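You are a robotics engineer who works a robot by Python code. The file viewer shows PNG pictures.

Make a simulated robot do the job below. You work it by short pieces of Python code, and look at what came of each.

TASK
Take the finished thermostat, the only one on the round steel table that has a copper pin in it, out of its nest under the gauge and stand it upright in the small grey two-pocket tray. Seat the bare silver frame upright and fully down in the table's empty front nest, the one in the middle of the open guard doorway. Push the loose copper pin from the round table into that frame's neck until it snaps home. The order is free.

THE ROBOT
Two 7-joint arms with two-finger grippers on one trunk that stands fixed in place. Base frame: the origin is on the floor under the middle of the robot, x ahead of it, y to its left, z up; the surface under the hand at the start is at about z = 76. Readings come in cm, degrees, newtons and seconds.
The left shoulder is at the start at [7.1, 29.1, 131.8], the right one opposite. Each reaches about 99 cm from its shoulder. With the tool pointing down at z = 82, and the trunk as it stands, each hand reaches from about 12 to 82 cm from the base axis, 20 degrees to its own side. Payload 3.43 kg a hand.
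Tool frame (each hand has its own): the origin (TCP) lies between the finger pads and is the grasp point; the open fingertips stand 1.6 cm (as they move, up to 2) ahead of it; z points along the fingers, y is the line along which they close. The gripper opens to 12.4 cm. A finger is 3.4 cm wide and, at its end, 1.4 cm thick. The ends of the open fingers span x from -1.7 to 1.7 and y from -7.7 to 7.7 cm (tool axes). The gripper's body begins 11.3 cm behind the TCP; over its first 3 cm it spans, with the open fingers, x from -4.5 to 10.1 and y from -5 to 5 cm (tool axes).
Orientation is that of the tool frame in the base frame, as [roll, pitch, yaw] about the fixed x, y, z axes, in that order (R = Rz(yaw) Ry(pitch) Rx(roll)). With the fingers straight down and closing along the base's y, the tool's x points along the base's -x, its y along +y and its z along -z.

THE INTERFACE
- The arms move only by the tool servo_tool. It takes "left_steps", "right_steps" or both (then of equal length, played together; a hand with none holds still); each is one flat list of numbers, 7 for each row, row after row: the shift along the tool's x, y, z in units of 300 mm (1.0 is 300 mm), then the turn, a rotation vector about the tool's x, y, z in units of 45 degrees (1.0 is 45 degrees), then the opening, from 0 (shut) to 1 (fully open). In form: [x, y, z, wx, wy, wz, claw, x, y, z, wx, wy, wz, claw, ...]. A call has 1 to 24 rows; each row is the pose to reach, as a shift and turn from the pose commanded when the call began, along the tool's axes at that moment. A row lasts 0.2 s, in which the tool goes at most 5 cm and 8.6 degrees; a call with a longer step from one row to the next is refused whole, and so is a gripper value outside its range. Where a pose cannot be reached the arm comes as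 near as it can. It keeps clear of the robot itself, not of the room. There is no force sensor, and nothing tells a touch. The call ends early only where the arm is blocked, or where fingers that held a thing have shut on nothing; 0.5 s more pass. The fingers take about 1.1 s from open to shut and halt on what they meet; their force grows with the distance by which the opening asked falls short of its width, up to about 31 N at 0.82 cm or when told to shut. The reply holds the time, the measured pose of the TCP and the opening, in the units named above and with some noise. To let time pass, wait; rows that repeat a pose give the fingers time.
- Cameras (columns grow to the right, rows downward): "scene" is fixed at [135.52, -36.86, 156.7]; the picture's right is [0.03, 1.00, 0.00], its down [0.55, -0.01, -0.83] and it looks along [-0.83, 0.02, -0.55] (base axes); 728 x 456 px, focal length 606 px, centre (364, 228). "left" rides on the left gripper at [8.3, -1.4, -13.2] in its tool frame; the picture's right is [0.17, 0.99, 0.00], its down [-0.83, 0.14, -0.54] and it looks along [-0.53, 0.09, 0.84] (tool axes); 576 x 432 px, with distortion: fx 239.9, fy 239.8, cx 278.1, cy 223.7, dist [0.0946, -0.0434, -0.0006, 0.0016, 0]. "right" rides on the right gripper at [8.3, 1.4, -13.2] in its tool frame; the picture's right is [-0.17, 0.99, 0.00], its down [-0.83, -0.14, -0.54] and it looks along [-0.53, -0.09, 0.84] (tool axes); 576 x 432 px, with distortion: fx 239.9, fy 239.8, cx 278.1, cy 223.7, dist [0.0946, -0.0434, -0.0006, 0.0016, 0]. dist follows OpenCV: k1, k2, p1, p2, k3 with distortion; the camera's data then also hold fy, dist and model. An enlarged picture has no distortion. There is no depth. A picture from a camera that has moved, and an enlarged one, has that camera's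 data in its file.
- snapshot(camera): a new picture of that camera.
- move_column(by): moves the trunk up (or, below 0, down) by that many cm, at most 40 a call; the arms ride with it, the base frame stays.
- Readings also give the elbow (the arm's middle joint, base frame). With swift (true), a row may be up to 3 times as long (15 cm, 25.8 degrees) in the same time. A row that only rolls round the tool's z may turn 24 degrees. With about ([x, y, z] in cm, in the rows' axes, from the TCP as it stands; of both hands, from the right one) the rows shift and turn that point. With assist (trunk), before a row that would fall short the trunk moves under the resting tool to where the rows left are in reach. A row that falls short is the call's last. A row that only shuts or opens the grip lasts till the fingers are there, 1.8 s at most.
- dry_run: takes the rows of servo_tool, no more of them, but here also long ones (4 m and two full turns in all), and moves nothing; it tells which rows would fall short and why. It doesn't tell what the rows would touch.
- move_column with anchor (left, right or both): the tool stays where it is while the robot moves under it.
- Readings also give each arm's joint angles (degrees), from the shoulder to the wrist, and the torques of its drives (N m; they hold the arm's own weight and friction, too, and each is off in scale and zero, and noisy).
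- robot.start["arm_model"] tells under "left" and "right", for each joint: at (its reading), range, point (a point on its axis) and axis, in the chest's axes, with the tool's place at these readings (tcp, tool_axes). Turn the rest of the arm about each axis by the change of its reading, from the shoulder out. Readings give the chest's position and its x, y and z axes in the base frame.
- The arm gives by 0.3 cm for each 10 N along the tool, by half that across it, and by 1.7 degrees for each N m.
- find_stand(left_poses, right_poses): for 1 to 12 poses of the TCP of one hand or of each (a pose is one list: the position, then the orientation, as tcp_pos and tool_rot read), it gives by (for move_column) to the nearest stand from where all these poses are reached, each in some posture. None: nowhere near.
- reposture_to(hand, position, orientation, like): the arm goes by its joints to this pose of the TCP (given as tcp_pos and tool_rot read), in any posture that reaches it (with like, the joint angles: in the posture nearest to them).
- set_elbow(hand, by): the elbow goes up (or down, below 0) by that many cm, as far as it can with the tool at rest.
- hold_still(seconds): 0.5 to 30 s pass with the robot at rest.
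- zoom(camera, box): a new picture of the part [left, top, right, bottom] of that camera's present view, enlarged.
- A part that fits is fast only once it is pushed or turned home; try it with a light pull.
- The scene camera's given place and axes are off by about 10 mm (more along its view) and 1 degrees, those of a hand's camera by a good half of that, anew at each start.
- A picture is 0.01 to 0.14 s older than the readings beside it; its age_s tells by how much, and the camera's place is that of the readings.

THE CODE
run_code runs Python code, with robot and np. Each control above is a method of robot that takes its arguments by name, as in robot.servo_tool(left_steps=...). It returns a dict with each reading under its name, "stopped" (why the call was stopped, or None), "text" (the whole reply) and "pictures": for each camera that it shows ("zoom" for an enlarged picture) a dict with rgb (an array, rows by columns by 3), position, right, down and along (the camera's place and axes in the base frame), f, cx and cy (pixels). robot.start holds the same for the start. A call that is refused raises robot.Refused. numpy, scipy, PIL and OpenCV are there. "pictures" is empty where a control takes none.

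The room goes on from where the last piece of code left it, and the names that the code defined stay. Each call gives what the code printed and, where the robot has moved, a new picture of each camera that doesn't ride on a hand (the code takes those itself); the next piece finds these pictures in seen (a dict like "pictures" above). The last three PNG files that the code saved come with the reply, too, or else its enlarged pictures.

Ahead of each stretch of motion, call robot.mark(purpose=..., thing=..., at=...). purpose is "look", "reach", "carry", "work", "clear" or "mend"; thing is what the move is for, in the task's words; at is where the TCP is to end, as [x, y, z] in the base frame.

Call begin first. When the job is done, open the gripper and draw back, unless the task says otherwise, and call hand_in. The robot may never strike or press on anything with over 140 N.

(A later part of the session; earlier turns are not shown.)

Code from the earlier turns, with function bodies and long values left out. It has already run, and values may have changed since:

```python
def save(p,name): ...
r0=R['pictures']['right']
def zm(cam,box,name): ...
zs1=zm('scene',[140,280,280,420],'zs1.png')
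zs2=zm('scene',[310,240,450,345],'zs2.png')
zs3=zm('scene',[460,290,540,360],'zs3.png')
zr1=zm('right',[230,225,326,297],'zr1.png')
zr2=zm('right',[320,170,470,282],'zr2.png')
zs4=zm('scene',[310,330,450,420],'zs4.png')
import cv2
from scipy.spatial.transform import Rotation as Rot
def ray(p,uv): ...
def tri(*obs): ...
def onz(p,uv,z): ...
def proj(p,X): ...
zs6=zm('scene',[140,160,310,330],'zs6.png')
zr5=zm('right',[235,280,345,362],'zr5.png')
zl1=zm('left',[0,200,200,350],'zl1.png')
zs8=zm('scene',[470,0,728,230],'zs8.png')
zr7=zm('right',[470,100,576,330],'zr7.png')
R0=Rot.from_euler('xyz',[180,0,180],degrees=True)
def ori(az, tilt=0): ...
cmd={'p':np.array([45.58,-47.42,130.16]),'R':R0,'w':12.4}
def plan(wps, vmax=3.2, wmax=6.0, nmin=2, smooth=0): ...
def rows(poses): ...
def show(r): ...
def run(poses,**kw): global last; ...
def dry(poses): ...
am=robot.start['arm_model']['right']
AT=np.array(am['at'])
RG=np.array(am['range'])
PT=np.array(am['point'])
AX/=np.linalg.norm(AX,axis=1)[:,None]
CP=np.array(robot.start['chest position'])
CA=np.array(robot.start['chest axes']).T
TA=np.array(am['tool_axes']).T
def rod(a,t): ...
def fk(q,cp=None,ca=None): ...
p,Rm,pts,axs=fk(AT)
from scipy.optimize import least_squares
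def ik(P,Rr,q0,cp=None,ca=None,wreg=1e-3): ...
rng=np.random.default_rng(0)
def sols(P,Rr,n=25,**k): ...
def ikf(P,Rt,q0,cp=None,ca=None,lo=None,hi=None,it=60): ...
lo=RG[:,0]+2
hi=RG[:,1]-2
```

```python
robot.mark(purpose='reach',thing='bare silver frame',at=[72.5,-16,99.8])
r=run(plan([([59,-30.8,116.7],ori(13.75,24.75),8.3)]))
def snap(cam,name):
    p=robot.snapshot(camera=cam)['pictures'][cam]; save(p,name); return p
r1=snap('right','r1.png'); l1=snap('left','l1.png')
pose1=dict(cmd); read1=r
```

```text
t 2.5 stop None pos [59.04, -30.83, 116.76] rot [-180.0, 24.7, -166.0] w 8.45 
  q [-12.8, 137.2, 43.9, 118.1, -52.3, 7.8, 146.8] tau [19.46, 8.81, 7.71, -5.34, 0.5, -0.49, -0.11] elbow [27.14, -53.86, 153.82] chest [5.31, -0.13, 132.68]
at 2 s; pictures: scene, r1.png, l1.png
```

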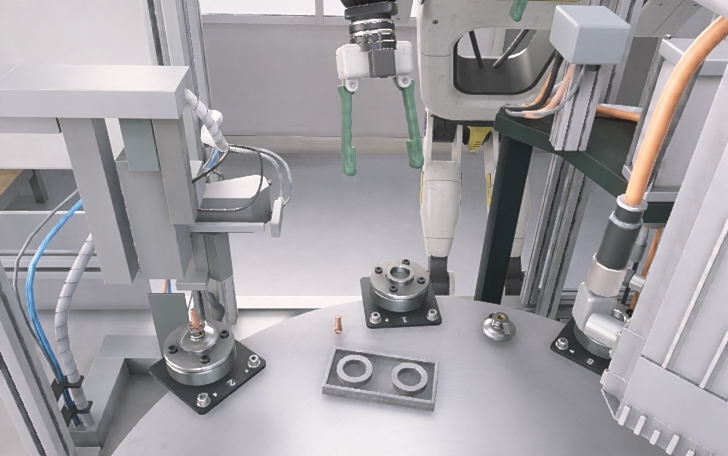

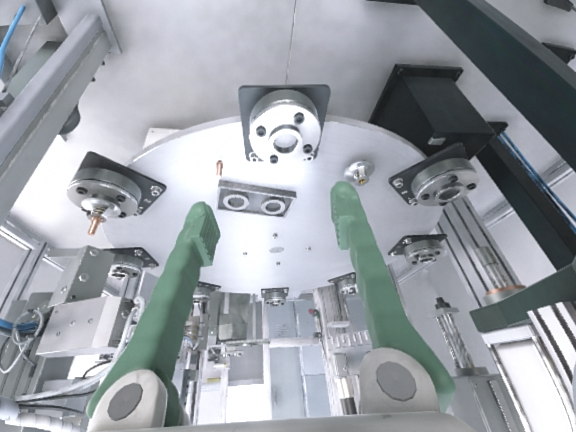

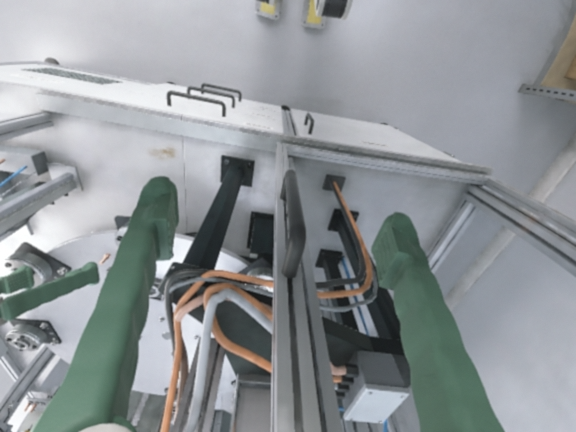

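```python
a1=zm('right',[230,85,340,170],'a1.png')
a2=zm('right',[55,145,180,240],'a2.png')
a3=zm('right',[205,150,301,222],'a3.png')
```

```text
at 2 s; pictures: a1.png, a2.png, a3.png
```

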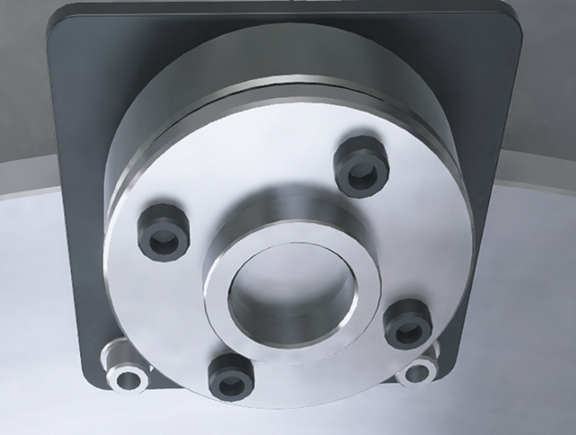

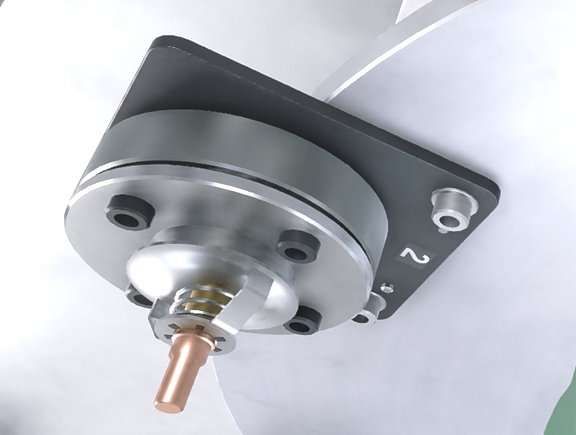

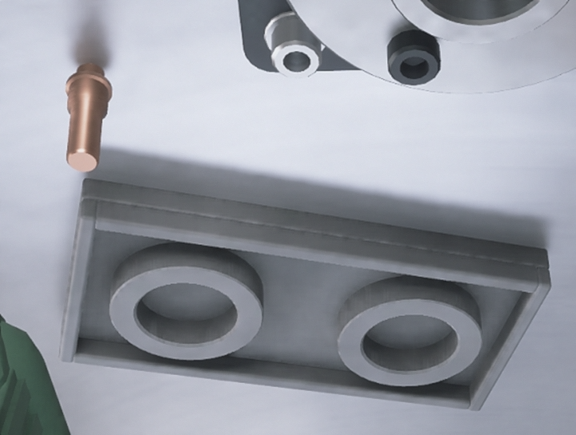

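```python
a4=zm('right',[330,135,426,207],'a4.png')
a5=zm('right',[0,190,200,370],'a5.png')
a6=zm('scene',[300,0,460,185],'a6.png')
```

```text
at 2 s; pictures: a4.png, a5.png, a6.png
```

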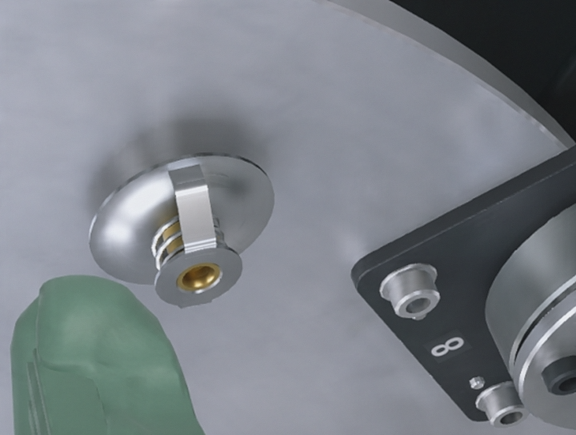

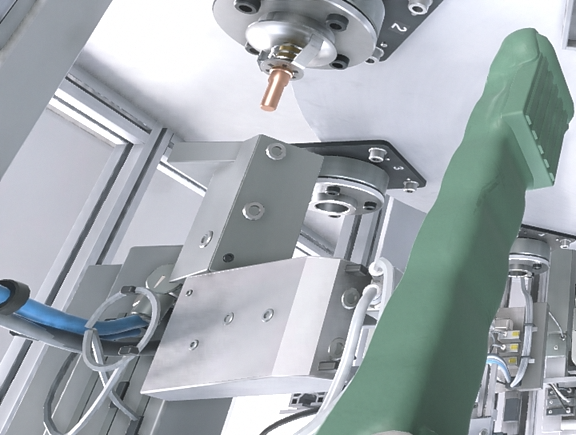

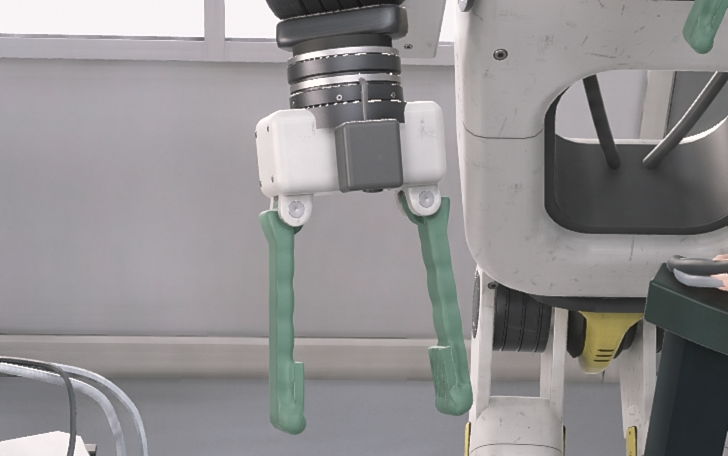

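```python
OBS={
'n1b1':[(zs2,(358,124)),(a1,(163,241))],
'n1b2':[(zs2,(477,90)),(a1,(362,174)),(zr2,(292,103))],
'n1b3':[(zs2,(544,167)),(a1,(408,330)),(zr2,(320,171))],
'n1b4':[(zs2,(422,204)),(a1,(231,383)),(a3,(414,67))],
'n1s1':[(zs2,(345,325)),(a1,(128,380)),(a3,(296,61)),(zr2,(170,226))],
'n1s2':[(zs2,(592,312)),(a1,(417,373)),(zr2,(317,201))],
'n1ring':[(zs2,(450,139)),(a1,(292,294))],
'n2b1':[(zs1,(410,169)),(zr1,(293,260)),(a2,(297,251))],
'n2b2':[(zs1,(349,251)),(zr1,(268,341)),(a2,(301,324))],
'n2b3':[(zs1,(242,220)),(zr1,(157,324))],
'n2b4':[(zr1,(178,241)),(a2,(127,218))],
'n2s1':[(zs1,(507,254)),(zr1,(388,231)),(a2,(451,220)),(zl1,(181,208))],
'n2s2':[(zs1,(340,378)),(zr1,(286,348)),(zl1,(136,250))],
'thtop':[(zs1,(310,96)),(zr1,(219,391)),(a2,(168,407))],
'pintop':[(zs2,(183,331)),(zr2,(85,282)),(a3,(82,161)),(zl1,(290,184))],
'frtop':[(zs3,(368,178)),(zr2,(486,238)),(a4,(199,277))],
'tr1':[(zs4,(236,193)),(zr2,(117,362)),(a3,(186,313))],
'tr2':[(zs4,(513,235)),(a3,(410,343))],
}
def camid(p):
    pos=np.array(p['position'])
    if pos[0]>130:return 'scene'
    if pos[1]>-8 and pos[0]<35:return 'left'
    return 'right'
def vkey(p): return tuple(np.round(np.r_[p['position'],p['along']],4))
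CAL={'scene':np.zeros(6),'left':np.zeros(6),'right':np.zeros(6)};VIEW={}
def corr(p,cal=None,view=None):
    cal=CAL if cal is None else cal; view=VIEW if view is None else view
    c=cal[camid(p)]+view.get(vkey(p),0)
    M=np.array([p['right'],p['down'],p['along']]).T
    q=dict(p); q['position']=np.array(p['position'])+M@c[:3]
    M2=M@cv2.Rodrigues(np.radians(c[3:6]))[0]
    q['right'],q['down'],q['along']=M2.T
    return q
PTS={}
LEVEL=[['n1b1','n1b2','n1b3','n1b4','n2b1','n2b2','n2b3','n2b4'],['n1s1','n1s2','n2s1','n2s2'],['tr1','tr2']]
def ba(extra=None,verbose=True):
    names=list(OBS); vk=list({vkey(p) for n in names for p,_ in OBS[n] if camid(p)=='right'})
    x0=np.r_[CAL['scene'],CAL['left'],CAL['right'],np.zeros(6*len(vk)),np.concatenate([tri(*[(corr(p),uv) for p,uv in OBS[n]])[0] for n in names])]
    def un(x):
        return {'scene':x[:6],'left':x[6:12],'right':x[12:18]},{k:x[18+6*i:24+6*i] for i,k in enumerate(vk)},dict(zip(names,x[18+6*len(vk):].reshape(-1,3)))
    def f(x):
        cal,view,P=un(x);o=[];cache={}
        for n in names:
            for p,uv in OBS[n]:
                if id(p) not in cache: cache[id(p)]=corr(p,cal,view)
                o+=list((proj(cache[id(p)],P[n])-uv)/1.0)
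        o+=list(cal['scene']/[.8,.8,1.5,.8,.8,.8])+list(cal['left']/.45)+list(cal['right']/.45)
        for k in vk:o+=list(view[k]/[.04,.04,.04,.1,.1,.1])
        for g in LEVEL:
            z=np.array([P[n][2] for n in g]);o+=list((z-z.mean())/0.02)
        if extra:o+=list(extra(cal,view,P))
        return np.array(o)
    s=least_squares(f,x0,loss='soft_l1',f_scale=1.5)
    cal,view,P=un(s.x);CAL.update(cal);VIEW.update(view);PTS.update(P)
    sd=np.sqrt(np.diag(np.linalg.inv(s.jac.T@s.jac)));_,_,S=un(sd)
    print(cal,'\nsd',sd[:18],'\nviews',list(view.values()))
    if verbose:
      for n in names: print(n,P[n],S[n],[np.round(proj(corr(p),P[n])-uv,1).tolist() for p,uv in OBS[n]])
ba()
```

```text
{'scene': array([-0.12, -0.4 , -1.16, -0.91,  1.  , -0.9 ]), 'left': array([-0.06, -0.34,  0.17,  0.36,  0.57, -0.16]), 'right': array([ 0.21,  0.04, -0.67, -0.51,  0.02, -0.34])} 
sd [0.55 0.48 0.58 0.29 0.28 0.2  0.37 0.4  0.45 0.41 0.31 0.34 0.35 0.3
 0.31 0.29 0.2  0.19] 
views [array([-0.  , -0.01, -0.  , -0.01, -0.04, -0.06]), array([ 0.01,  0.01, -0.  , -0.01,  0.04,  0.05])]
n1b1 [ 64.14 -31.19 100.74] [0.33 0.36 0.4 ] [[0.2, 0.3], [-0.1, -0.2]]
n1b2 [ 62.19 -26.87 100.73] [0.33 0.35 0.4 ] [[-0.1, 0.1], [0.4, -0.4], [-0.4, 1.2]]
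n1b3 [ 66.49 -24.97 100.73] [0.34 0.35 0.4 ] [[-0.7, -0.1], [0.2, 0.5], [0.4, -0.6]]
n1b4 [ 68.44 -29.27 100.73] [0.34 0.36 0.4 ] [[-0.0, -0.0], [0.2, 1.7], [-0.2, -1.3]]
n1s1 [ 71.13 -31.89  97.76] [0.36 0.36 0.41] [[0.0, -0.1], [-0.1, 0.1], [-0.1, -0.4], [0.6, 1.0]]
n1s2 [ 70.55 -23.52  97.76] [0.36 0.35 0.41] [[0.6, -0.0], [-0.5, 0.3], [-0.1, -1.0]]
n1ring [ 65.29 -28.08 100.99] [0.33 0.35 0.4 ] [[0.2, -0.0], [-0.1, -0.0]]
n2b1 [ 77.54 -52.26 100.73] [0.39 0.43 0.4 ] [[1.0, 0.5], [-0.5, -0.6], [-0.3, 0.8]]
n2b2 [ 81.97 -53.96 100.73] [0.41 0.44 0.4 ] [[-0.5, -0.1], [1.5, -0.9], [-0.5, 1.1]]
n2b3 [ 80.27 -58.43 100.73] [0.41 0.46 0.4 ] [[-0.6, -0.3], [0.7, -0.1]]
n2b4 [ 75.82 -56.67 100.73] [0.38 0.44 0.4 ] [[-0.5, 0.2], [0.4, -0.4]]
n2s1 [ 79.37 -48.42  97.76] [0.4  0.42 0.41] [[0.0, -0.1], [-0.1, 0.3], [-0.0, -0.1], [0.2, -0.2]]
n2s2 [ 85.66 -53.94  97.76] [0.43 0.45 0.41] [[0.9, 0.1], [-1.7, 0.0], [0.4, 0.5]]
thtop [ 78.92 -55.33 105.98] [0.38 0.44 0.38] [[-0.1, -0.2], [-0.0, 0.3], [0.2, -0.3]]
pintop [ 73.17 -37.28  99.4 ] [0.36 0.38 0.4 ] [[-0.2, 0.1], [0.6, 0.3], [0.1, -0.1], [-0.6, -0.4]]
frtop [ 73.58 -14.42  99.43] [0.36 0.35 0.4 ] [[0.2, -0.1], [0.1, 0.0], [-0.3, -0.1]]
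tr1 [ 81.4  -35.12  97.88] [0.4  0.38 0.41] [[-0.6, -0.0], [-0.1, 0.4], [0.8, -0.2]]
tr2 [ 82.89 -28.09  97.88] [0.4  0.37 0.4 ] [[0.1, -0.0], [-0.1, 0.0]]
at 2 s; pictures: none, as the robot has not moved
```

```python
g1=zm('right',[80,365,176,432],'g1.png')
g2=zm('right',[348,345,444,417],'g2.png')
g3=zm('scene',[320,50,441,126],'g3.png')
```

```text
at 2 s; pictures: g1.png, g2.png, g3.png
```

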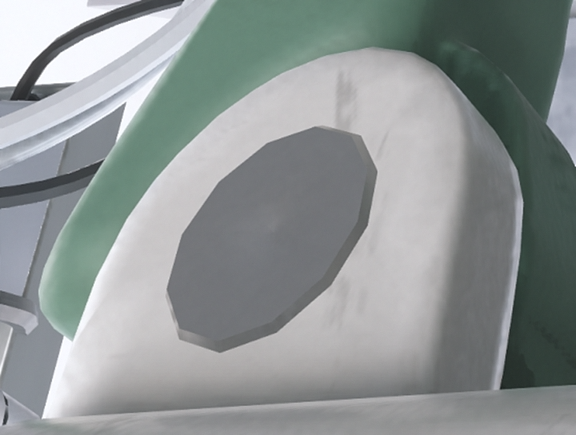

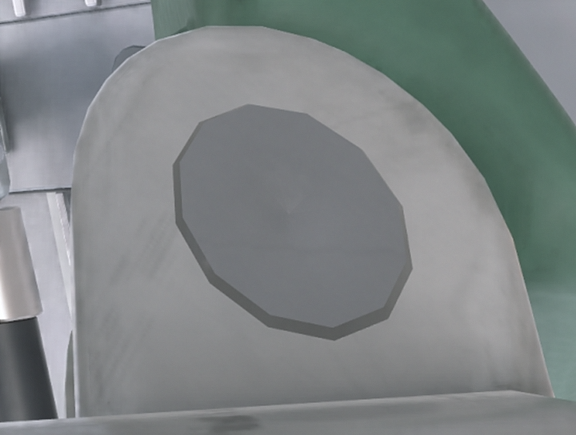

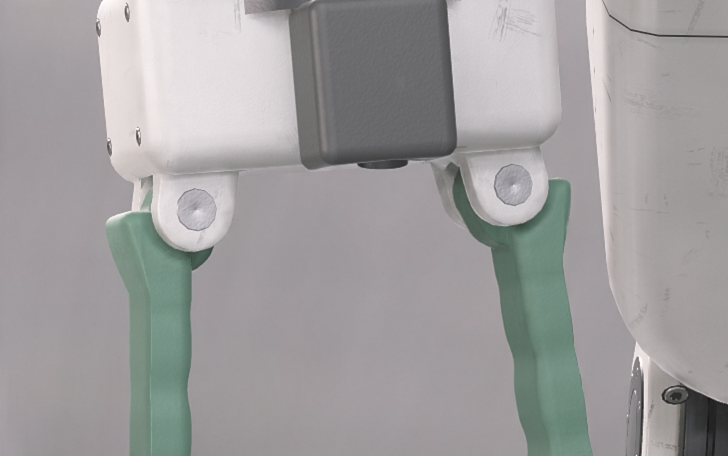

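```python
g4=zm('scene',[320,115,441,191],'g4.png')
g5=zm('left',[0,245,110,328],'g5.png')
g6=zm('right',[170,160,380,290],'g6.png')
```

```text
at 2 s; pictures: g4.png, g5.png, g6.png
```

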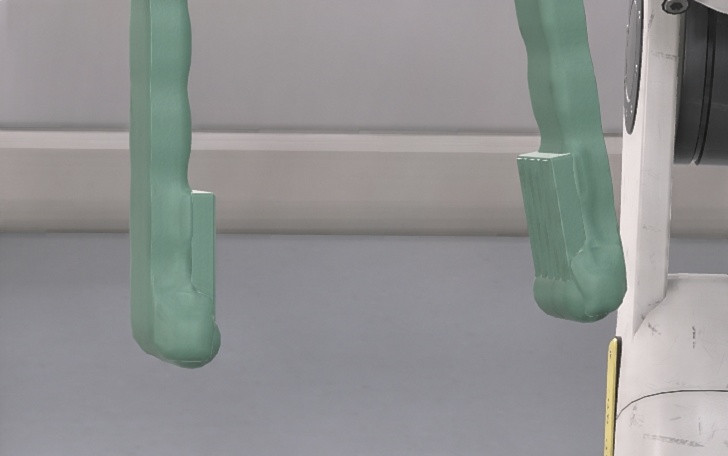

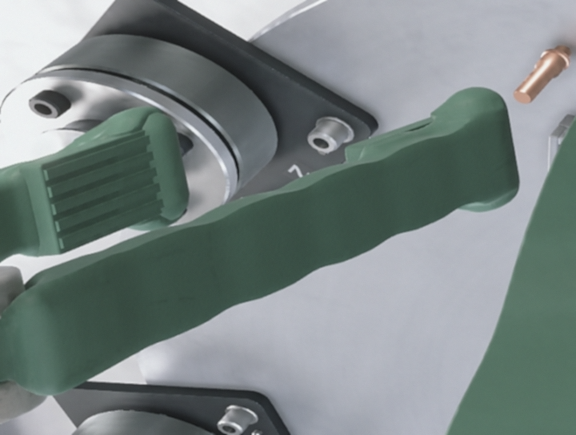

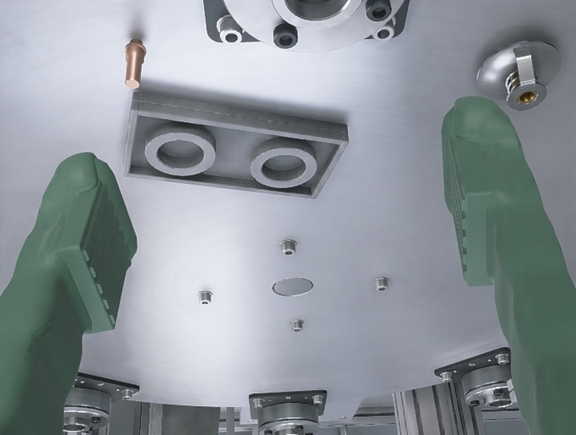

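```python
MN=np.array([r0['right'],r0['down'],r0['along']]).T; MN=R0.as_matrix().T@MN   # camera axes in tool frame
CN=R0.inv().apply(np.array(r0['position'])-[45.58,-47.42,130.16]); print(CN,MN)
def toolpose(p,view=None):
    q=corr(p,{'right':np.zeros(6)},view); M=np.array([q['right'],q['down'],q['along']]).T
    Rt=M@MN.T; return q['position']-Rt@CN,Rt
print(toolpose(a1),pose1['R'].as_matrix())
OBS['padA+']=[(g6,(466,192)),(g4,(517,157))]
OBS['padB+']=[(g6,(467,286)),(g4,(549,156))]
OBS['padB-']=[(g6,(115,328)),(g4,(214,194))]
def extra1(cal,view,P,pr=False):
    t,Rt=toolpose(a1,view);o=[]
    A=Rt.T@(P['padA+']-t);B=Rt.T@(P['padB+']-t);C=Rt.T@(P['padB-']-t)
    o+=list((A*[-1,1,1]-B)/0.02)+list((C*[1,-1,1]-B)/0.02)
    o+=list(proj(corr(g6,cal,view),t+Rt@(A*[1,-1,1]))-(81,247))
    # pivots: mirror all rays into one quadrant and intersect
    rs=[]
    for p,uv,m in ((g1,(271,227),[1,-1,1]),(g2,(290,211),[1,1,1]),(g3,(197,209),[-1,-1,1]),(g3,(513,184),[-1,1,1])):
        oo,d=ray(corr(p,cal,view),uv); rs.append((Rt.T@(oo-t)*m,Rt.T@d*m))
    M=[np.eye(3)-np.outer(d,d) for _,d in rs];X=np.linalg.solve(sum(M),sum(m@r[0] for m,r in zip(M,rs)))
    for m,r in zip(M,rs):o+=list(m@(X-r[0])/0.02)
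    if pr:print(A,B,C,X,np.array(o))
    return o
ba(extra1); extra1(CAL,VIEW,PTS,True)
t,Rt=toolpose(a1)
def onplane(p,uv,pt,n):
    o,d=ray(p,uv);return o+d*((pt-o)@n)/(d@n)
for uv,x in (((215,318),-1.3),((569,262),-1.3),((534,275),1.3),((190,367),-1.3),((590,322),-1.3),((221,340),-1.2)):
    print(uv,Rt.T@(onplane(corr(g4),uv,t+Rt@[x,0,0],Rt[:,0])-t))
```

```text
[  8.26   1.41 -13.19] [[-0.17 -0.83 -0.53]
 [ 0.99 -0.14 -0.09]
 [-0.   -0.54  0.84]]
(array([ 58.95, -30.84, 116.7 ]), array([[-0.88, -0.24,  0.41],
       [-0.22,  0.97,  0.1 ],
       [-0.42, -0.  , -0.91]])) [[-0.88 -0.24  0.41]
 [-0.22  0.97  0.1 ]
 [-0.42  0.   -0.91]]
{'scene': array([-0.26, -0.54, -0.9 , -1.05,  1.17, -0.9 ]), 'left': array([ 0.11, -0.5 ,  0.2 ,  0.44,  0.57, -0.07]), 'right': array([ 0.4 , -0.23, -0.77, -0.43, -0.08, -0.27])} 
sd [0.3  0.41 0.41 0.19 0.19 0.12 0.34 0.42 0.46 0.43 0.28 0.32 0.03 0.2
 0.23 0.16 0.12 0.12] 
views [array([ 0.  ,  0.  , -0.  , -0.02, -0.04, -0.08]), array([0.  , 0.  , 0.01, 0.01, 0.02, 0.04])]
n1b1 [ 63.91 -31.04 100.5 ] [0.17 0.07 0.36] [[0.2, 0.2], [-0.1, -0.1]]
n1b2 [ 61.96 -26.7  100.5 ] [0.16 0.09 0.36] [[0.0, -0.0], [0.4, -0.4], [-0.7, 1.2]]
n1b3 [ 66.27 -24.81 100.49] [0.18 0.1  0.36] [[-0.5, -0.1], [0.2, 0.5], [0.2, -0.6]]
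n1b4 [ 68.21 -29.13 100.5 ] [0.19 0.08 0.36] [[0.1, 0.0], [0.2, 1.6], [-0.2, -1.3]]
n1s1 [ 70.9  -31.75  97.52] [0.2  0.08 0.37] [[-0.0, -0.1], [-0.1, 0.1], [-0.1, -0.4], [0.5, 1.0]]
n1s2 [ 70.33 -23.37  97.52] [0.2  0.11 0.37] [[0.6, 0.0], [-0.5, 0.2], [-0.2, -1.0]]
n1ring [ 65.06 -27.93 100.76] [0.18 0.09 0.36] [[0.3, -0.0], [-0.2, -0.0]]
n2b1 [ 77.28 -52.17 100.5 ] [0.23 0.11 0.36] [[0.9, 0.4], [-0.5, -0.7], [-0.3, 0.8]]
n2b2 [ 81.71 -53.88 100.49] [0.25 0.12 0.36] [[-0.5, -0.0], [1.5, -0.9], [-0.6, 1.1]]
n2b3 [ 80.01 -58.35 100.5 ] [0.25 0.13 0.36] [[-0.8, -0.3], [0.9, -0.1]]
n2b4 [ 75.56 -56.59 100.5 ] [0.22 0.12 0.36] [[-0.6, 0.2], [0.4, -0.4]]
n2s1 [ 79.11 -48.33  97.52] [0.24 0.1  0.37] [[-0.1, -0.2], [0.0, 0.4], [-0.0, -0.1], [0.2, -0.2]]
n2s2 [ 85.4  -53.87  97.52] [0.27 0.13 0.37] [[0.9, 0.1], [-1.5, 0.0], [0.1, 0.6]]
thtop [ 78.66 -55.25 105.77] [0.23 0.12 0.34] [[-0.1, -0.2], [-0.1, 0.2], [0.2, -0.2]]
pintop [ 72.93 -37.16  99.17] [0.21 0.08 0.36] [[-0.3, 0.1], [0.5, 0.3], [0.1, -0.1], [-0.3, -0.5]]
frtop [ 73.37 -14.26  99.2 ] [0.22 0.15 0.36] [[0.1, -0.0], [0.2, 0.0], [-0.2, -0.1]]
tr1 [ 81.16 -35.01  97.64] [0.25 0.1  0.37] [[-0.5, -0.1], [-0.1, 0.4], [0.7, -0.2]]
tr2 [ 82.65 -27.97  97.64] [0.25 0.12 0.37] [[0.1, -0.0], [-0.1, -0.0]]
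padA+ [ 56.08 -27.3  118.01] [0.12 0.07 0.3 ] [[-0.4, 1.9], [-0.3, -0.5]]
padB+ [ 58.21 -26.78 119.03] [0.13 0.07 0.3 ] [[1.1, -0.5], [0.5, 2.0]]
padB- [ 60.18 -34.76 119.05] [0.14 0.05 0.3 ] [[0.1, 0.3], [0.7, -0.6]]
[ 1.21  4.12 -2.  ] [-1.21  4.11 -2.01] [-1.2  -4.12 -2.  ] [  1.43   3.79 -10.45] [-0.17  0.55  0.61  0.35  0.65  0.64 -0.35 -0.94  0.11  0.19 -0.17  0.14
  0.13  0.36 -0.11  0.17 -0.17 -0.14 -0.49 -0.01]
(215, 318) [-1.3  -4.41  0.86]
(569, 262) [-1.3   4.37  0.48]
(534, 275) [1.3  4.36 0.92]
(190, 367) [-1.3  -5.11  1.92]
(590, 322) [-1.3   4.79  1.96]
(221, 340) [-1.2  -4.29  1.39]
at 2 s; pictures: none, as the robot has not moved
```

```python
def circ(c,r,n=48): 
    a=np.linspace(0,2*np.pi,n,endpoint=False);return np.array(c)+np.c_[r*np.cos(a),r*np.sin(a),0*a]
def overlay(p,items,box=None,sc=2):
    im=np.ascontiguousarray(p['rgb']).astype(np.uint8);q=corr(p)
    if box is None: box=[0,0,im.shape[1],im.shape[0]]
    im=cv2.resize(im[box[1]:box[3],box[0]:box[2]],None,fx=sc,fy=sc,interpolation=cv2.INTER_CUBIC)
    cols=[(255,0,0),(0,200,0),(0,0,255),(255,0,255),(255,160,0),(0,200,200)]
    for i,pts in enumerate(items):
        for X in np.atleast_2d(pts):
            u=(proj(q,X)-box[:2]+.5)*sc-.5
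            if np.all(np.abs(u)<5000):cv2.circle(im,(int(round(u[0])),int(round(u[1]))),1,cols[i%6],-1)
    return im
def fitcirc(obs,c0,r0_,fixxy=False):
    def f(x):
        o=[]
        for p,uvs in obs:
            q=corr(p)
            for uv in uvs:o.append(np.linalg.norm(onz(q,uv,x[2])[:2]-x[:2])-x[3])
        if fixxy:o+=list(10*(x[:2]-np.array(c0)[:2]))
        return o
    s=least_squares(f,np.r_[c0,r0_]);return s.x,np.abs(s.fun).max().round(3)
F=PTS['frtop']
print('flange',fitcirc([(zs3,[(239,235),(469,265),(370,329),(280,177),(430,200),(280,298)]),(a4,[(90,240),(274,198),(210,155),(130,283),(125,186)])],F-[0,0,2],2.4))
print('top',fitcirc([(zs3,[(314,174),(421,186),(360,142),(370,217)]),(a4,[(155,286),(242,266),(180,305),(215,248)])],F,1.1))
print('hole',fitcirc([(zs3,[(343,176),(393,182),(366,161),(370,196)]),(a4,[(178,281),(221,273),(197,291),(203,264)])],F,.5))
T=PTS['thtop']
print('th flange',fitcirc([(zs1,[(261,192),(391,178),(330,232),(285,224),(372,214)]),(a2,[(126,265),(299,302),(180,241),(262,335),(250,255)])],T-[0,0,4.5],2.4))
print('th top',fitcirc([(zs1,[(289,153),(349,146),(322,171),(304,169)]),(a2,[(155,325),(235,343),(218,354),(175,315)])],T-[0,0,2.8],1.1))
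N=PTS['n1ring']
print('n1 outer',fitcirc([(zs2,[(389,139),(512,142),(450,103),(450,179)]),(a1,[(205,295),(380,288),(292,221),(295,363)])],N,1.9))
print('n1 inner',fitcirc([(zs2,[(405,139),(496,141),(450,111),(450,169)]),(a1,[(228,298),(358,293),(292,243),(295,349)])],N,1.4))
print('tr1 inner',fitcirc([(zs4,[(174,195),(299,191),(237,145),(236,240)]),(a3,[(135,311),(238,316),(187,283),(186,345)])],PTS['tr1'],1.4))
print('tr1 outer',fitcirc([(zs4,[(146,197),(327,192),(237,126),(236,264)]),(a3,[(110,309),(263,316),(187,266),(186,360)])],PTS['tr1'],2))
Pn=PTS['pintop']
print('pin collar',fitcirc([(zs2,[(165,388),(201,388),(183,398)]),(a3,[(66,86),(113,90),(89,72)])],Pn-[0,0,2.4],.55,True))
print('pin bottom',fitcirc([(zs2,[(172,403),(194,403),(183,410)]),(a3,[(77,71),(104,73),(90,63)])],Pn-[0,0,3],.3,True))
print('pin top',fitcirc([(zs2,[(171,331),(196,331),(183,324)]),(a3,[(66,159),(99,161),(82,171)])],Pn,.38,True))
print('table',fitcirc([(zs2,[(0,330),(120,294),(280,262)]),(zs3,[(0,50),(200,69),(400,104),(600,161),(727,206)]),(zs1,[(460,200),(600,135),(727,93),(140,455),(225,370)]),(a1,[(0,200),(575,200)]),(a4,[(330,0),(560,150)])],[94,-30,96],29))
```

```text
flange (array([ 73.39, -14.27,  97.2 ,   2.5 ]), np.float64(0.028))
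top (array([ 73.39, -14.27,  99.19,   1.15]), np.float64(0.04))
hole (array([ 73.38, -14.25,  99.21,   0.55]), np.float64(0.032))
th flange (array([ 78.66, -55.16, 101.11,   2.61]), np.float64(0.191))
th top (array([ 78.69, -55.27, 102.96,   1.15]), np.float64(0.061))
n1 outer (array([ 65.12, -27.91, 100.76,   2.1 ]), np.float64(0.034))
n1 inner (array([ 65.15, -27.91, 100.81,   1.57]), np.float64(0.032))
tr1 inner (array([ 81.17, -34.99,  97.71,   1.59]), np.float64(0.032))
tr1 outer (array([ 81.21, -34.99,  97.69,   2.34]), np.float64(0.029))
pin collar (array([ 72.93, -37.15,  96.7 ,   0.6 ]), np.float64(0.095))
pin bottom (array([ 72.93, -37.15,  96.  ,   0.36]), np.float64(0.017))
pin top (array([ 72.93, -37.15,  99.12,   0.41]), np.float64(0.026))
table (array([104.66, -25.33,  95.91,  39.64]), np.float64(0.177))
at 2 s; pictures: none, as the robot has not moved
```

```python
def T3(*obs): return tri(*[(corr(p),uv) for p,uv in obs])
print('A',T3((zs6,(386,307)),(zr5,(222,58)),(a5,(261,134))))
print('B',T3((zs6,(353,326)),(zr5,(279,98)),(a5,(324,157))))
print('bar far end',T3((a5,(175,143)),(zs6,(268,300))))
print('screw1',T3((zr5,(241,80)),(a5,(276,151))))
print('screw2',T3((zr5,(240,150)),(a5,(253,211))))
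print('housing low corner',T3((zr5,(360,167)),(a5,(305,257))))
print('housing low corner2',T3((zr5,(396,173)),(a5,(339,259))))
print('housing top corner',T3((zr5,(375,298)),(a5,(271,376)),(zs6,(447,41))))
print('housing low left',T3((zr5,(188,228)),(a5,(186,277))))
for z in (108.5,109,109.5):
    print(z,[onz(corr(a5),uv,z) for uv in ((175,143),(250,141))],[onz(corr(zr5),uv,z) for uv in ((113,82),(194,73))],[onz(corr(zs6),uv,z) for uv in ((235,349),(314,350),(323,318))])
zs9=zm('scene',[150,230,271,306],'zs9.png')
a7=zm('right',[35,225,131,297],'a7.png')
zs10=zm('scene',[310,305,370,345],'zs10.png')
```

```text
A (array([ 74.99, -51.67, 109.15]), [1.31, 0.44, 0.9])
B (array([ 77.83, -50.82, 109.43]), [0.74, 0.66, 0.14])
bar far end (array([ 75.35, -56.29, 109.55]), [0.51, 0.51])
screw1 (array([ 74.73, -51.32, 110.67]), [0.01, 0.01])
screw2 (array([ 74.76, -51.38, 113.87]), [0.01, 0.01])
housing low corner (array([ 72.3 , -47.01, 116.98]), [0.01, 0.01])
housing low corner2 (array([ 72.84, -45.87, 116.94]), [0.01, 0.01])
housing top corner (array([ 72.46, -46.98, 121.54]), [0.03, 0.05, 0.04])
housing low left (array([ 74.71, -53.18, 116.93]), [0.02, 0.02])
108.5 [array([ 77.86, -58.82, 108.5 ]), array([ 77.72, -54.84, 108.5 ])] [array([ 76.51, -56.89, 108.5 ]), array([ 76.51, -53.52, 108.5 ])] [array([ 78.15, -56.98, 108.5 ]), array([ 78.24, -53.38, 108.5 ]), array([ 75.93, -53.37, 108.5 ])]
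109 [array([ 76.9 , -58.04, 109.  ]), array([ 76.76, -54.18, 109.  ])] [array([ 75.95, -56.73, 109.  ]), array([ 75.95, -53.4 , 109.  ])] [array([ 78.74, -56.78, 109.  ]), array([ 78.83, -53.21, 109.  ]), array([ 76.55, -53.2 , 109.  ])]
109.5 [array([ 75.93, -57.25, 109.5 ]), array([ 75.81, -53.51, 109.5 ])] [array([ 75.39, -56.57, 109.5 ]), array([ 75.38, -53.29, 109.5 ])] [array([ 79.33, -56.58, 109.5 ]), array([ 79.42, -53.05, 109.5 ]), array([ 77.16, -53.04, 109.5 ])]
at 2 s; pictures: zs9.png, a7.png, zs10.png
```

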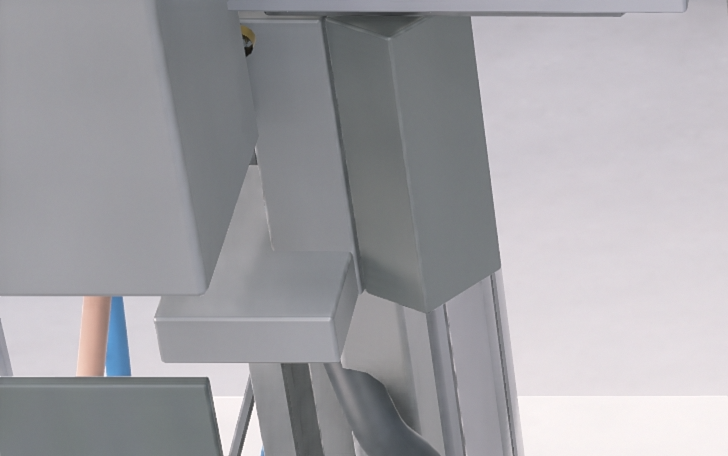

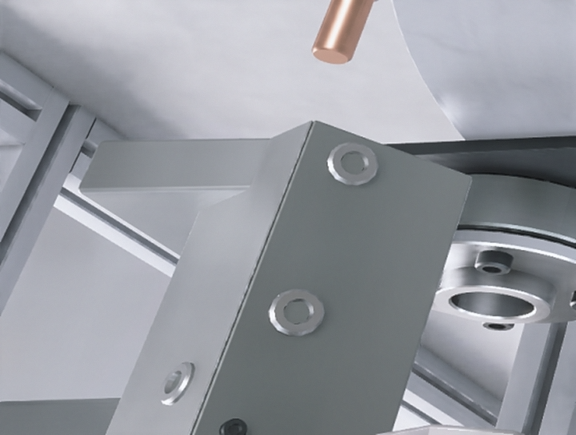

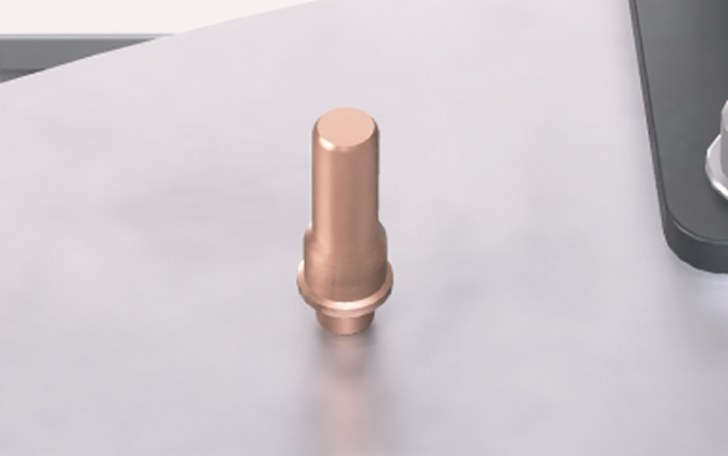

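```python
print('B',T3((zs9,(500,268)),(zr5,(279,98)),(a7,(472,176))),'A',T3((zr5,(222,58)),(a7,(313,121))))
print('platform',T3((zs8,(267,226)),(zr7,(503,200))),T3((zs8,(265,256)),(zr7,(458,163))))
a=onz(corr(zs3),(399,216),99.2); b=onz(corr(zs3),(340,143),99.2); print(np.degrees(np.arctan2(*(a-b)[1::-1])))
F=np.array([73.39,-14.27,99.2]); a=onz(corr(a4),(184,166),97.3); print(a,np.degrees(np.arctan2(*(F-a)[1::-1])))
AZ=24
def hd(az): return np.array([np.cos(np.radians(az)),np.sin(np.radians(az)),0])
G=F-0.1*hd(AZ)+[0,0,0.9]
pre=G-2.2*hd(AZ)+[0,0,3.2]
ps=plan([([67.5,-19.5,108],ori(22,40),5.5),(pre,ori(AZ,45),4.6)])
r=dry(ps+[(G,ori(AZ,45),4.6)])
if 'every row' in r['text']:
    robot.mark(purpose='reach',thing='bare silver frame',at=G.tolist())
    run(ps); r2=snap('right','r2.png'); b1=zm('right',[220,140,340,260],'b1.png'); b2=zm('scene',[440,260,561,350],'b2.png')
```

```text
B (array([ 76.9 , -50.15, 109.91]), [0.01, 0.03, 0.03]) A (array([ 74.11, -51.96, 110.02]), [0.02, 0.02])
platform (array([ 54.35, -14.22, 121.65]), [0.04, 0.04]) (array([ 53.57, -13.87, 118.78]), [0.08, 0.08])
18.7366152152429
[ 71.19 -15.04  97.3 ] 19.35088497025488
every row is in reach
t 5.0 stop None pos [71.23, -15.25, 103.29] rot [180.0, 45.0, -156.1] w 4.69 
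  q [-49.8, 146.7, 59.5, 104.6, -32.3, -25.2, 129.7] tau [26.0, 2.69, 9.82, -2.0, 1.24, -0.68, -0.24] elbow [40.08, -47.79, 138.51] chest [5.42, 0.0, 132.38]
at 5 s; pictures: scene, r2.png, b1.png, b2.png
```

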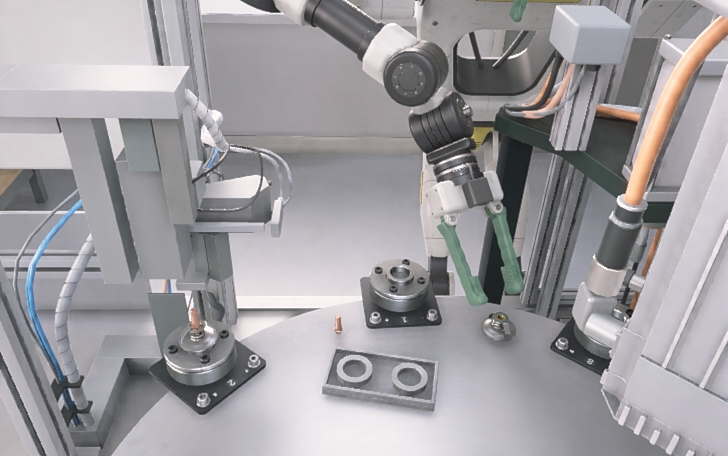

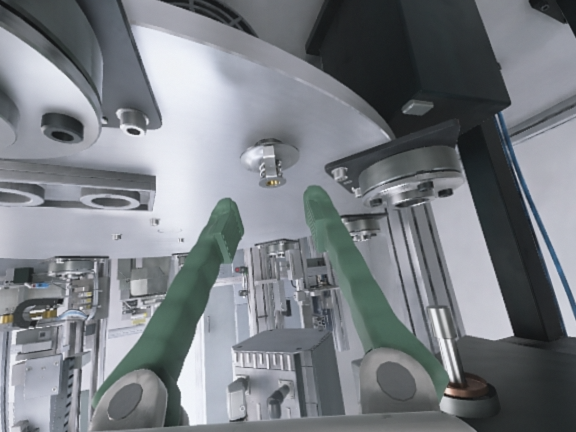

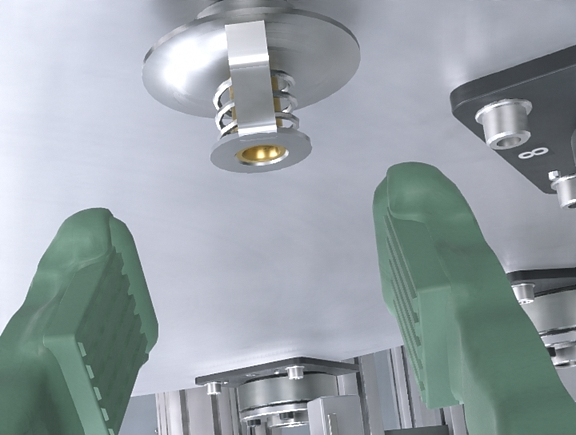

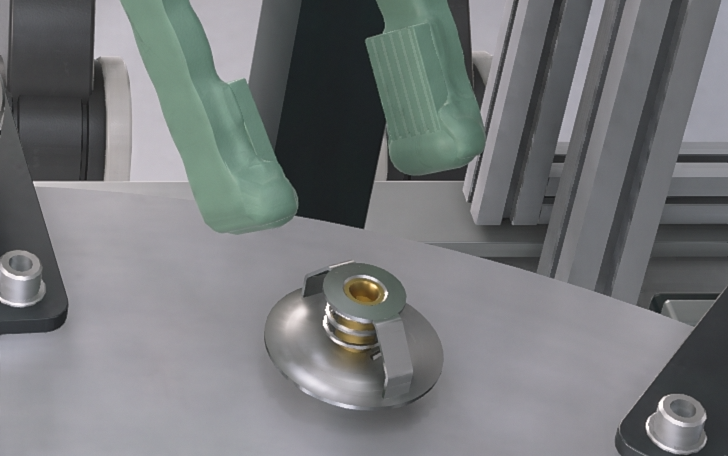

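```python
b3=zm('right',[30,85,170,220],'b3.png'); b4=zm('scene',[380,130,540,310],'b4.png'); b5=zm('left',[60,170,260,320],'b5.png')
for n in ('n1b3','n1s2','tr2'): print(n,proj(corr(b3),PTS[n]))
print(proj(corr(b1),PTS['frtop']))
```

```text
n1b3 [147.64 160.07]
n1s2 [377.9  146.19]
tr2 [313.08 375.33]
[250.92 149.16]
at 5 s; pictures: b3.png, b4.png, b5.png
```

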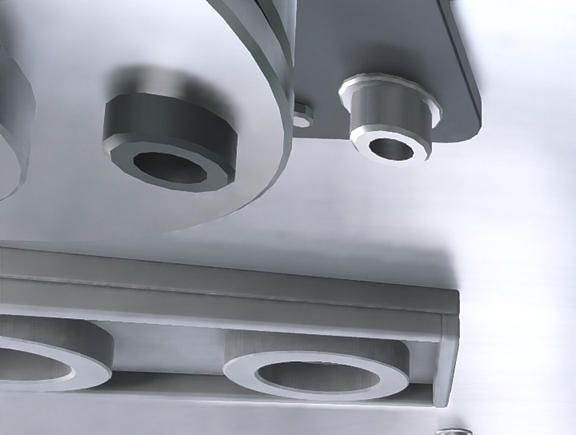

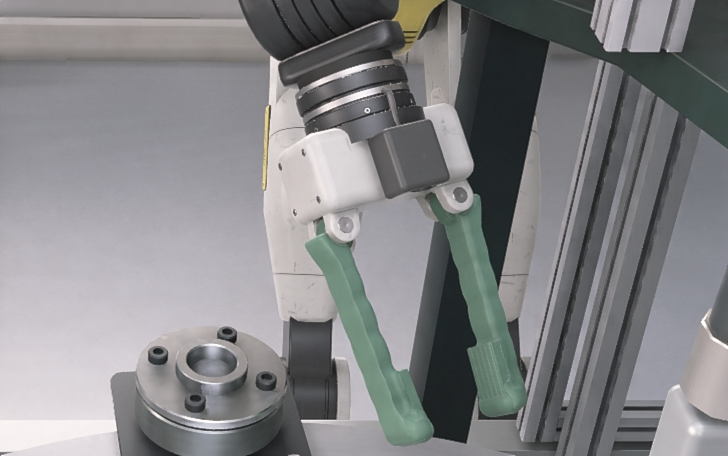

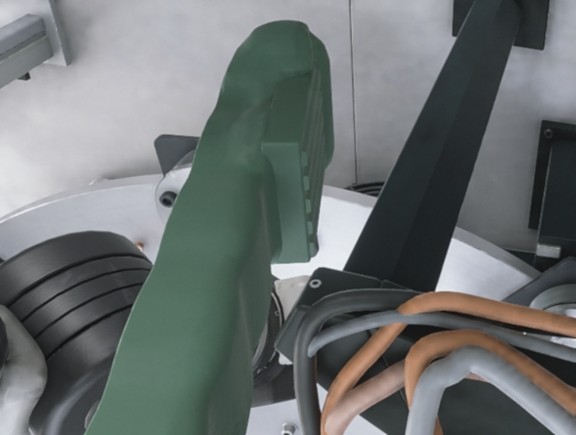

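```python
OBS['n1b3'].append((b3,(170,168)));OBS['n1s2'].append((b3,(391,149)));OBS['tr2'].append((b3,(317,377)));OBS['frtop']+=[(b1,(262,154)),(b2,(364,290))]
PIV=[(g1,a1,(271,227),[1,-1,1]),(g2,a1,(290,211),[1,1,1]),(g3,a1,(197,209),[-1,-1,1]),(g3,a1,(513,184),[-1,1,1]),(b4,b1,(345,225),[-1,-1,1]),(b4,b1,(459,194),[-1,1,1])]
PAD1=[(g6,a1,(466,192),[1,1,1]),(g4,a1,(517,157),[1,1,1]),(g6,a1,(467,286),[-1,1,1]),(g4,a1,(549,156),[-1,1,1]),(g6,a1,(115,328),[-1,-1,1]),(g4,a1,(214,194),[-1,-1,1]),(g6,a1,(81,247),[1,-1,1])]
PAD2=[(b1,b1,(419,289),[1,1,1]),(b1,b1,(424,408),[-1,1,1]),(b1,b1,(77,333),[1,-1,1]),(b2,b1,(366,39),[1,1,1]),(b2,b1,(411,28),[-1,1,1]),(b2,b1,(247,78),[-1,-1,1])]
for k in ('padA+','padB+','padB-'):OBS.pop(k,None)
SYM=[PIV,PAD1,PAD2]
def symtri(g,cal=None,view=None):
    rs=[]
    for p,hp,uv,m in g:
        t,Rt=toolpose(hp,view);oo,d=ray(corr(p,cal,view),uv); rs.append((Rt.T@(oo-t)*m,Rt.T@d*m))
    M=[np.eye(3)-np.outer(d,d) for _,d in rs];X=np.linalg.solve(sum(M),sum(m@r[0] for m,r in zip(M,rs)))
    return X,np.array([m@(X-r[0]) for m,r in zip(M,rs)])
def extra2(cal,view,P,pr=False):
    o=[]
    for g in SYM:
        X,e=symtri(g,cal,view);o+=list(e.ravel()/0.025)
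        if pr:print(X,np.linalg.norm(e,axis=1))
    return o
ba(extra2);extra2(CAL,VIEW,PTS,True);print(toolpose(b1)[0],cmd['p'])
```

```text
{'scene': array([-0.13, -1.06, -0.73, -1.11,  1.12, -1.05]), 'left': array([ 0.03, -0.48,  0.17,  0.41,  0.53, -0.15]), 'right': array([ 0.35,  0.01, -1.08, -0.28,  0.09, -0.46])} 
sd [0.25 0.27 0.2  0.17 0.16 0.08 0.32 0.41 0.45 0.42 0.27 0.32 0.03 0.13
 0.15 0.13 0.09 0.09] 
views [array([-0.04, -0.01,  0.01,  0.01,  0.07, -0.  ]), array([ 0.05,  0.01, -0.01, -0.04,  0.01,  0.  ]), array([-0.  , -0.  ,  0.  ,  0.03, -0.02,  0.03])]
n1b1 [ 63.7  -30.99 100.89] [0.12 0.06 0.18] [[-0.1, 0.2], [0.1, -0.1]]
n1b2 [ 61.74 -26.66 100.88] [0.11 0.06 0.18] [[-0.2, -0.0], [0.6, -0.3], [-0.9, 1.1]]
n1b3 [ 66.06 -24.74 100.88] [0.12 0.06 0.17] [[-0.0, 0.4], [0.8, 1.6], [0.5, -0.3], [-0.4, -0.3]]
n1b4 [ 67.99 -29.06 100.88] [0.13 0.06 0.18] [[-0.1, 0.0], [0.2, 1.6], [-0.2, -1.3]]
n1s1 [ 70.67 -31.67  97.9 ] [0.13 0.06 0.18] [[-0.2, 0.1], [-0.0, 0.1], [0.0, -0.5], [0.4, 1.0]]
n1s2 [ 70.06 -23.3   97.9 ] [0.13 0.07 0.18] [[0.7, 0.1], [-0.2, -0.2], [-0.2, -1.3], [-0.2, 0.5]]
n1ring [ 64.84 -27.88 101.14] [0.12 0.06 0.18] [[0.1, -0.0], [-0.1, -0.0]]
n2b1 [ 77.11 -52.02 100.88] [0.15 0.07 0.18] [[1.0, 0.5], [-0.5, -0.7], [-0.4, 0.8]]
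n2b2 [ 81.53 -53.71 100.88] [0.16 0.08 0.18] [[-0.2, 0.0], [1.5, -0.8], [-0.9, 1.3]]
n2b3 [ 79.85 -58.18 100.88] [0.16 0.08 0.18] [[-0.7, -0.3], [0.7, -0.1]]
n2b4 [ 75.41 -56.43 100.89] [0.15 0.08 0.18] [[-0.5, 0.2], [0.4, -0.4]]
n2s1 [ 78.92 -48.18  97.9 ] [0.15 0.07 0.18] [[0.1, -0.0], [-0.0, 0.3], [-0.1, -0.2], [0.3, -0.2]]
n2s2 [ 85.19 -53.69  97.9 ] [0.17 0.09 0.18] [[1.0, 0.1], [-2.0, 0.1], [0.2, 0.6]]
thtop [ 78.51 -55.08 106.14] [0.15 0.07 0.17] [[0.2, 0.1], [-0.0, 0.1], [-0.1, -0.1]]
pintop [ 72.72 -37.05  99.55] [0.14 0.06 0.18] [[-0.3, 0.1], [0.5, 0.3], [0.2, -0.0], [-0.5, -0.6]]
frtop [ 73.06 -14.19  99.59] [0.14 0.08 0.16] [[0.1, -0.4], [0.3, -0.1], [0.2, -0.1], [-1.2, -0.2], [0.6, 0.2]]
tr1 [ 80.9  -34.89  98.02] [0.15 0.07 0.17] [[-0.3, -0.0], [-0.2, 0.4], [0.4, -0.2]]
tr2 [ 82.36 -27.87  98.02] [0.16 0.07 0.17] [[-0.5, -0.3], [-0.9, -0.2], [1.5, 0.1]]
[  1.37   3.79 -10.81] [0.02 0.01 0.03 0.01 0.03 0.02]
[ 1.21  4.11 -2.39] [0.05 0.02 0.02 0.06 0.01 0.03 0.03]
[ 1.21  2.76 -2.4 ] [0.05 0.05 0.02 0.05 0.03 0.03]
[ 71.09 -15.19 103.32] [ 71.29 -15.21 103.3 ]
at 5 s; pictures: none, as the robot has not moved
```

```python
def extra3(cal,view,P,pr=False):
    o=extra2(cal,view,P,pr); o.append((symtri(PAD1,cal,view)[0][2]+2.0)/0.03); return o
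ba(extra3);extra3(CAL,VIEW,PTS,True);print(toolpose(b1)[0],cmd['p'],PTS['frtop']-toolpose(b1)[0])
for p in (r2,b1,b3):print(p['position'],p['along'],p['age_s'])
```

```text
{'scene': array([-0.18, -0.82, -0.93, -1.21,  1.18, -1.08]), 'left': array([ 0.13, -0.5 ,  0.21,  0.4 ,  0.63, -0.14]), 'right': array([ 0.36, -0.23, -0.8 , -0.44,  0.09, -0.4 ])} 
sd [0.25 0.25 0.18 0.16 0.16 0.08 0.32 0.41 0.46 0.42 0.27 0.32 0.03 0.04
 0.04 0.11 0.1  0.09] 
views [array([-0.07, -0.04,  0.  ,  0.03,  0.07,  0.02]), array([ 0.06,  0.02, -0.03, -0.05,  0.01,  0.  ]), array([ 0.  ,  0.01,  0.  , -0.02,  0.03,  0.07])]
n1b1 [ 63.91 -30.92 100.54] [0.06 0.05 0.06] [[-0.1, 0.0], [0.1, -0.0]]
n1b2 [ 61.95 -26.58 100.54] [0.05 0.05 0.06] [[-0.2, -0.2], [0.6, -0.3], [-0.8, 1.3]]
n1b3 [ 66.29 -24.66 100.54] [0.05 0.05 0.06] [[-0.0, 0.5], [0.8, 1.6], [0.5, -0.1], [-0.3, -0.5]]
n1b4 [ 68.21 -28.99 100.54] [0.06 0.06 0.06] [[-0.0, 0.1], [0.2, 1.6], [-0.2, -1.3]]
n1s1 [ 70.91 -31.61  97.56] [0.06 0.06 0.07] [[-0.2, -0.0], [-0.0, 0.1], [0.0, -0.5], [0.4, 1.0]]
n1s2 [ 70.31 -23.21  97.56] [0.06 0.06 0.07] [[0.7, 0.2], [-0.2, -0.2], [-0.2, -1.2], [-0.2, 0.4]]
n1ring [ 65.06 -27.8  100.8 ] [0.06 0.05 0.06] [[0.1, -0.0], [-0.1, -0.0]]
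n2b1 [ 77.34 -52.02 100.54] [0.09 0.08 0.06] [[1.0, 0.4], [-0.5, -0.6], [-0.4, 0.8]]
n2b2 [ 81.77 -53.72 100.54] [0.1  0.08 0.06] [[-0.3, 0.1], [1.5, -0.9], [-0.8, 1.1]]
n2b3 [ 80.09 -58.2  100.54] [0.11 0.09 0.06] [[-0.7, -0.4], [0.8, -0.0]]
n2b4 [ 75.63 -56.44 100.54] [0.1  0.08 0.06] [[-0.4, 0.2], [0.3, -0.4]]
n2s1 [ 79.17 -48.17  97.56] [0.09 0.08 0.07] [[0.0, -0.1], [-0.0, 0.3], [-0.1, -0.1], [0.3, -0.2]]
n2s2 [ 85.46 -53.7   97.56] [0.11 0.09 0.07] [[1.0, 0.2], [-1.8, -0.1], [0.1, 0.7]]
thtop [ 78.73 -55.1  105.81] [0.1  0.08 0.06] [[0.0, -0.0], [-0.0, 0.2], [0.0, -0.2]]
pintop [ 72.95 -37.01  99.21] [0.07 0.06 0.07] [[-0.3, 0.1], [0.5, 0.3], [0.2, -0.0], [-0.3, -0.6]]
frtop [ 73.31 -14.09  99.28] [0.06 0.07 0.07] [[0.2, -0.4], [0.3, -0.0], [0.0, -0.1], [-1.2, -0.3], [0.7, 0.1]]
tr1 [ 81.17 -34.84  97.7 ] [0.08 0.07 0.07] [[-0.3, -0.1], [-0.2, 0.4], [0.4, -0.2]]
tr2 [ 82.63 -27.81  97.7 ] [0.07 0.08 0.07] [[-0.4, -0.2], [-0.9, -0.5], [1.5, 0.3]]
[  1.38   3.8  -10.45] [0.03 0.   0.02 0.01 0.03 0.03]
[ 1.22  4.12 -2.01] [0.05 0.02 0.02 0.06 0.01 0.02 0.03]
[ 1.22  2.76 -2.02] [0.05 0.05 0.02 0.05 0.03 0.03]
[ 71.09 -15.21 103.28] [ 71.29 -15.21 103.3 ] [ 2.23  1.12 -4.  ]
[ 56.64 -20.02 106.81] [ 0.92  0.31 -0.22] 0.036
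[ 56.64 -20.02 106.81] [ 0.92  0.31 -0.22] 0.036
[ 56.64 -20.02 106.81] [ 0.92  0.31 -0.22] 0.036
at 5 s; pictures: none, as the robot has not moved
```

```python
G=np.array([73.34,-14.13,100.18])
ps=plan([(G,ori(AZ,45),3.6)])
r=dry(ps)
if 'every row' in r['text']:
    robot.mark(purpose='reach',thing='bare silver frame',at=G.tolist())
    run(ps); c1=zm('right',[215,165,335,275],'c1.png'); c2=zm('scene',[440,275,561,351],'c2.png'); print(toolpose(c1)[0],proj(corr(c1),PTS['frtop']))
```

```text
every row is in reach
t 6.5 stop None pos [73.23, -14.08, 100.32] rot [-180.0, 45.2, -156.0] w 3.56 
  q [-61.9, 146.8, 71.1, 97.7, -34.9, -27.4, 120.8] tau [26.69, 1.5, 10.09, -1.72, 1.37, -0.42, -0.2] elbow [41.01, -47.91, 132.17] chest [5.33, -0.03, 132.64]
[ 73.11 -14.13 100.28] [269.48 182.48]
at 7 s; pictures: scene, c1.png, c2.png
```

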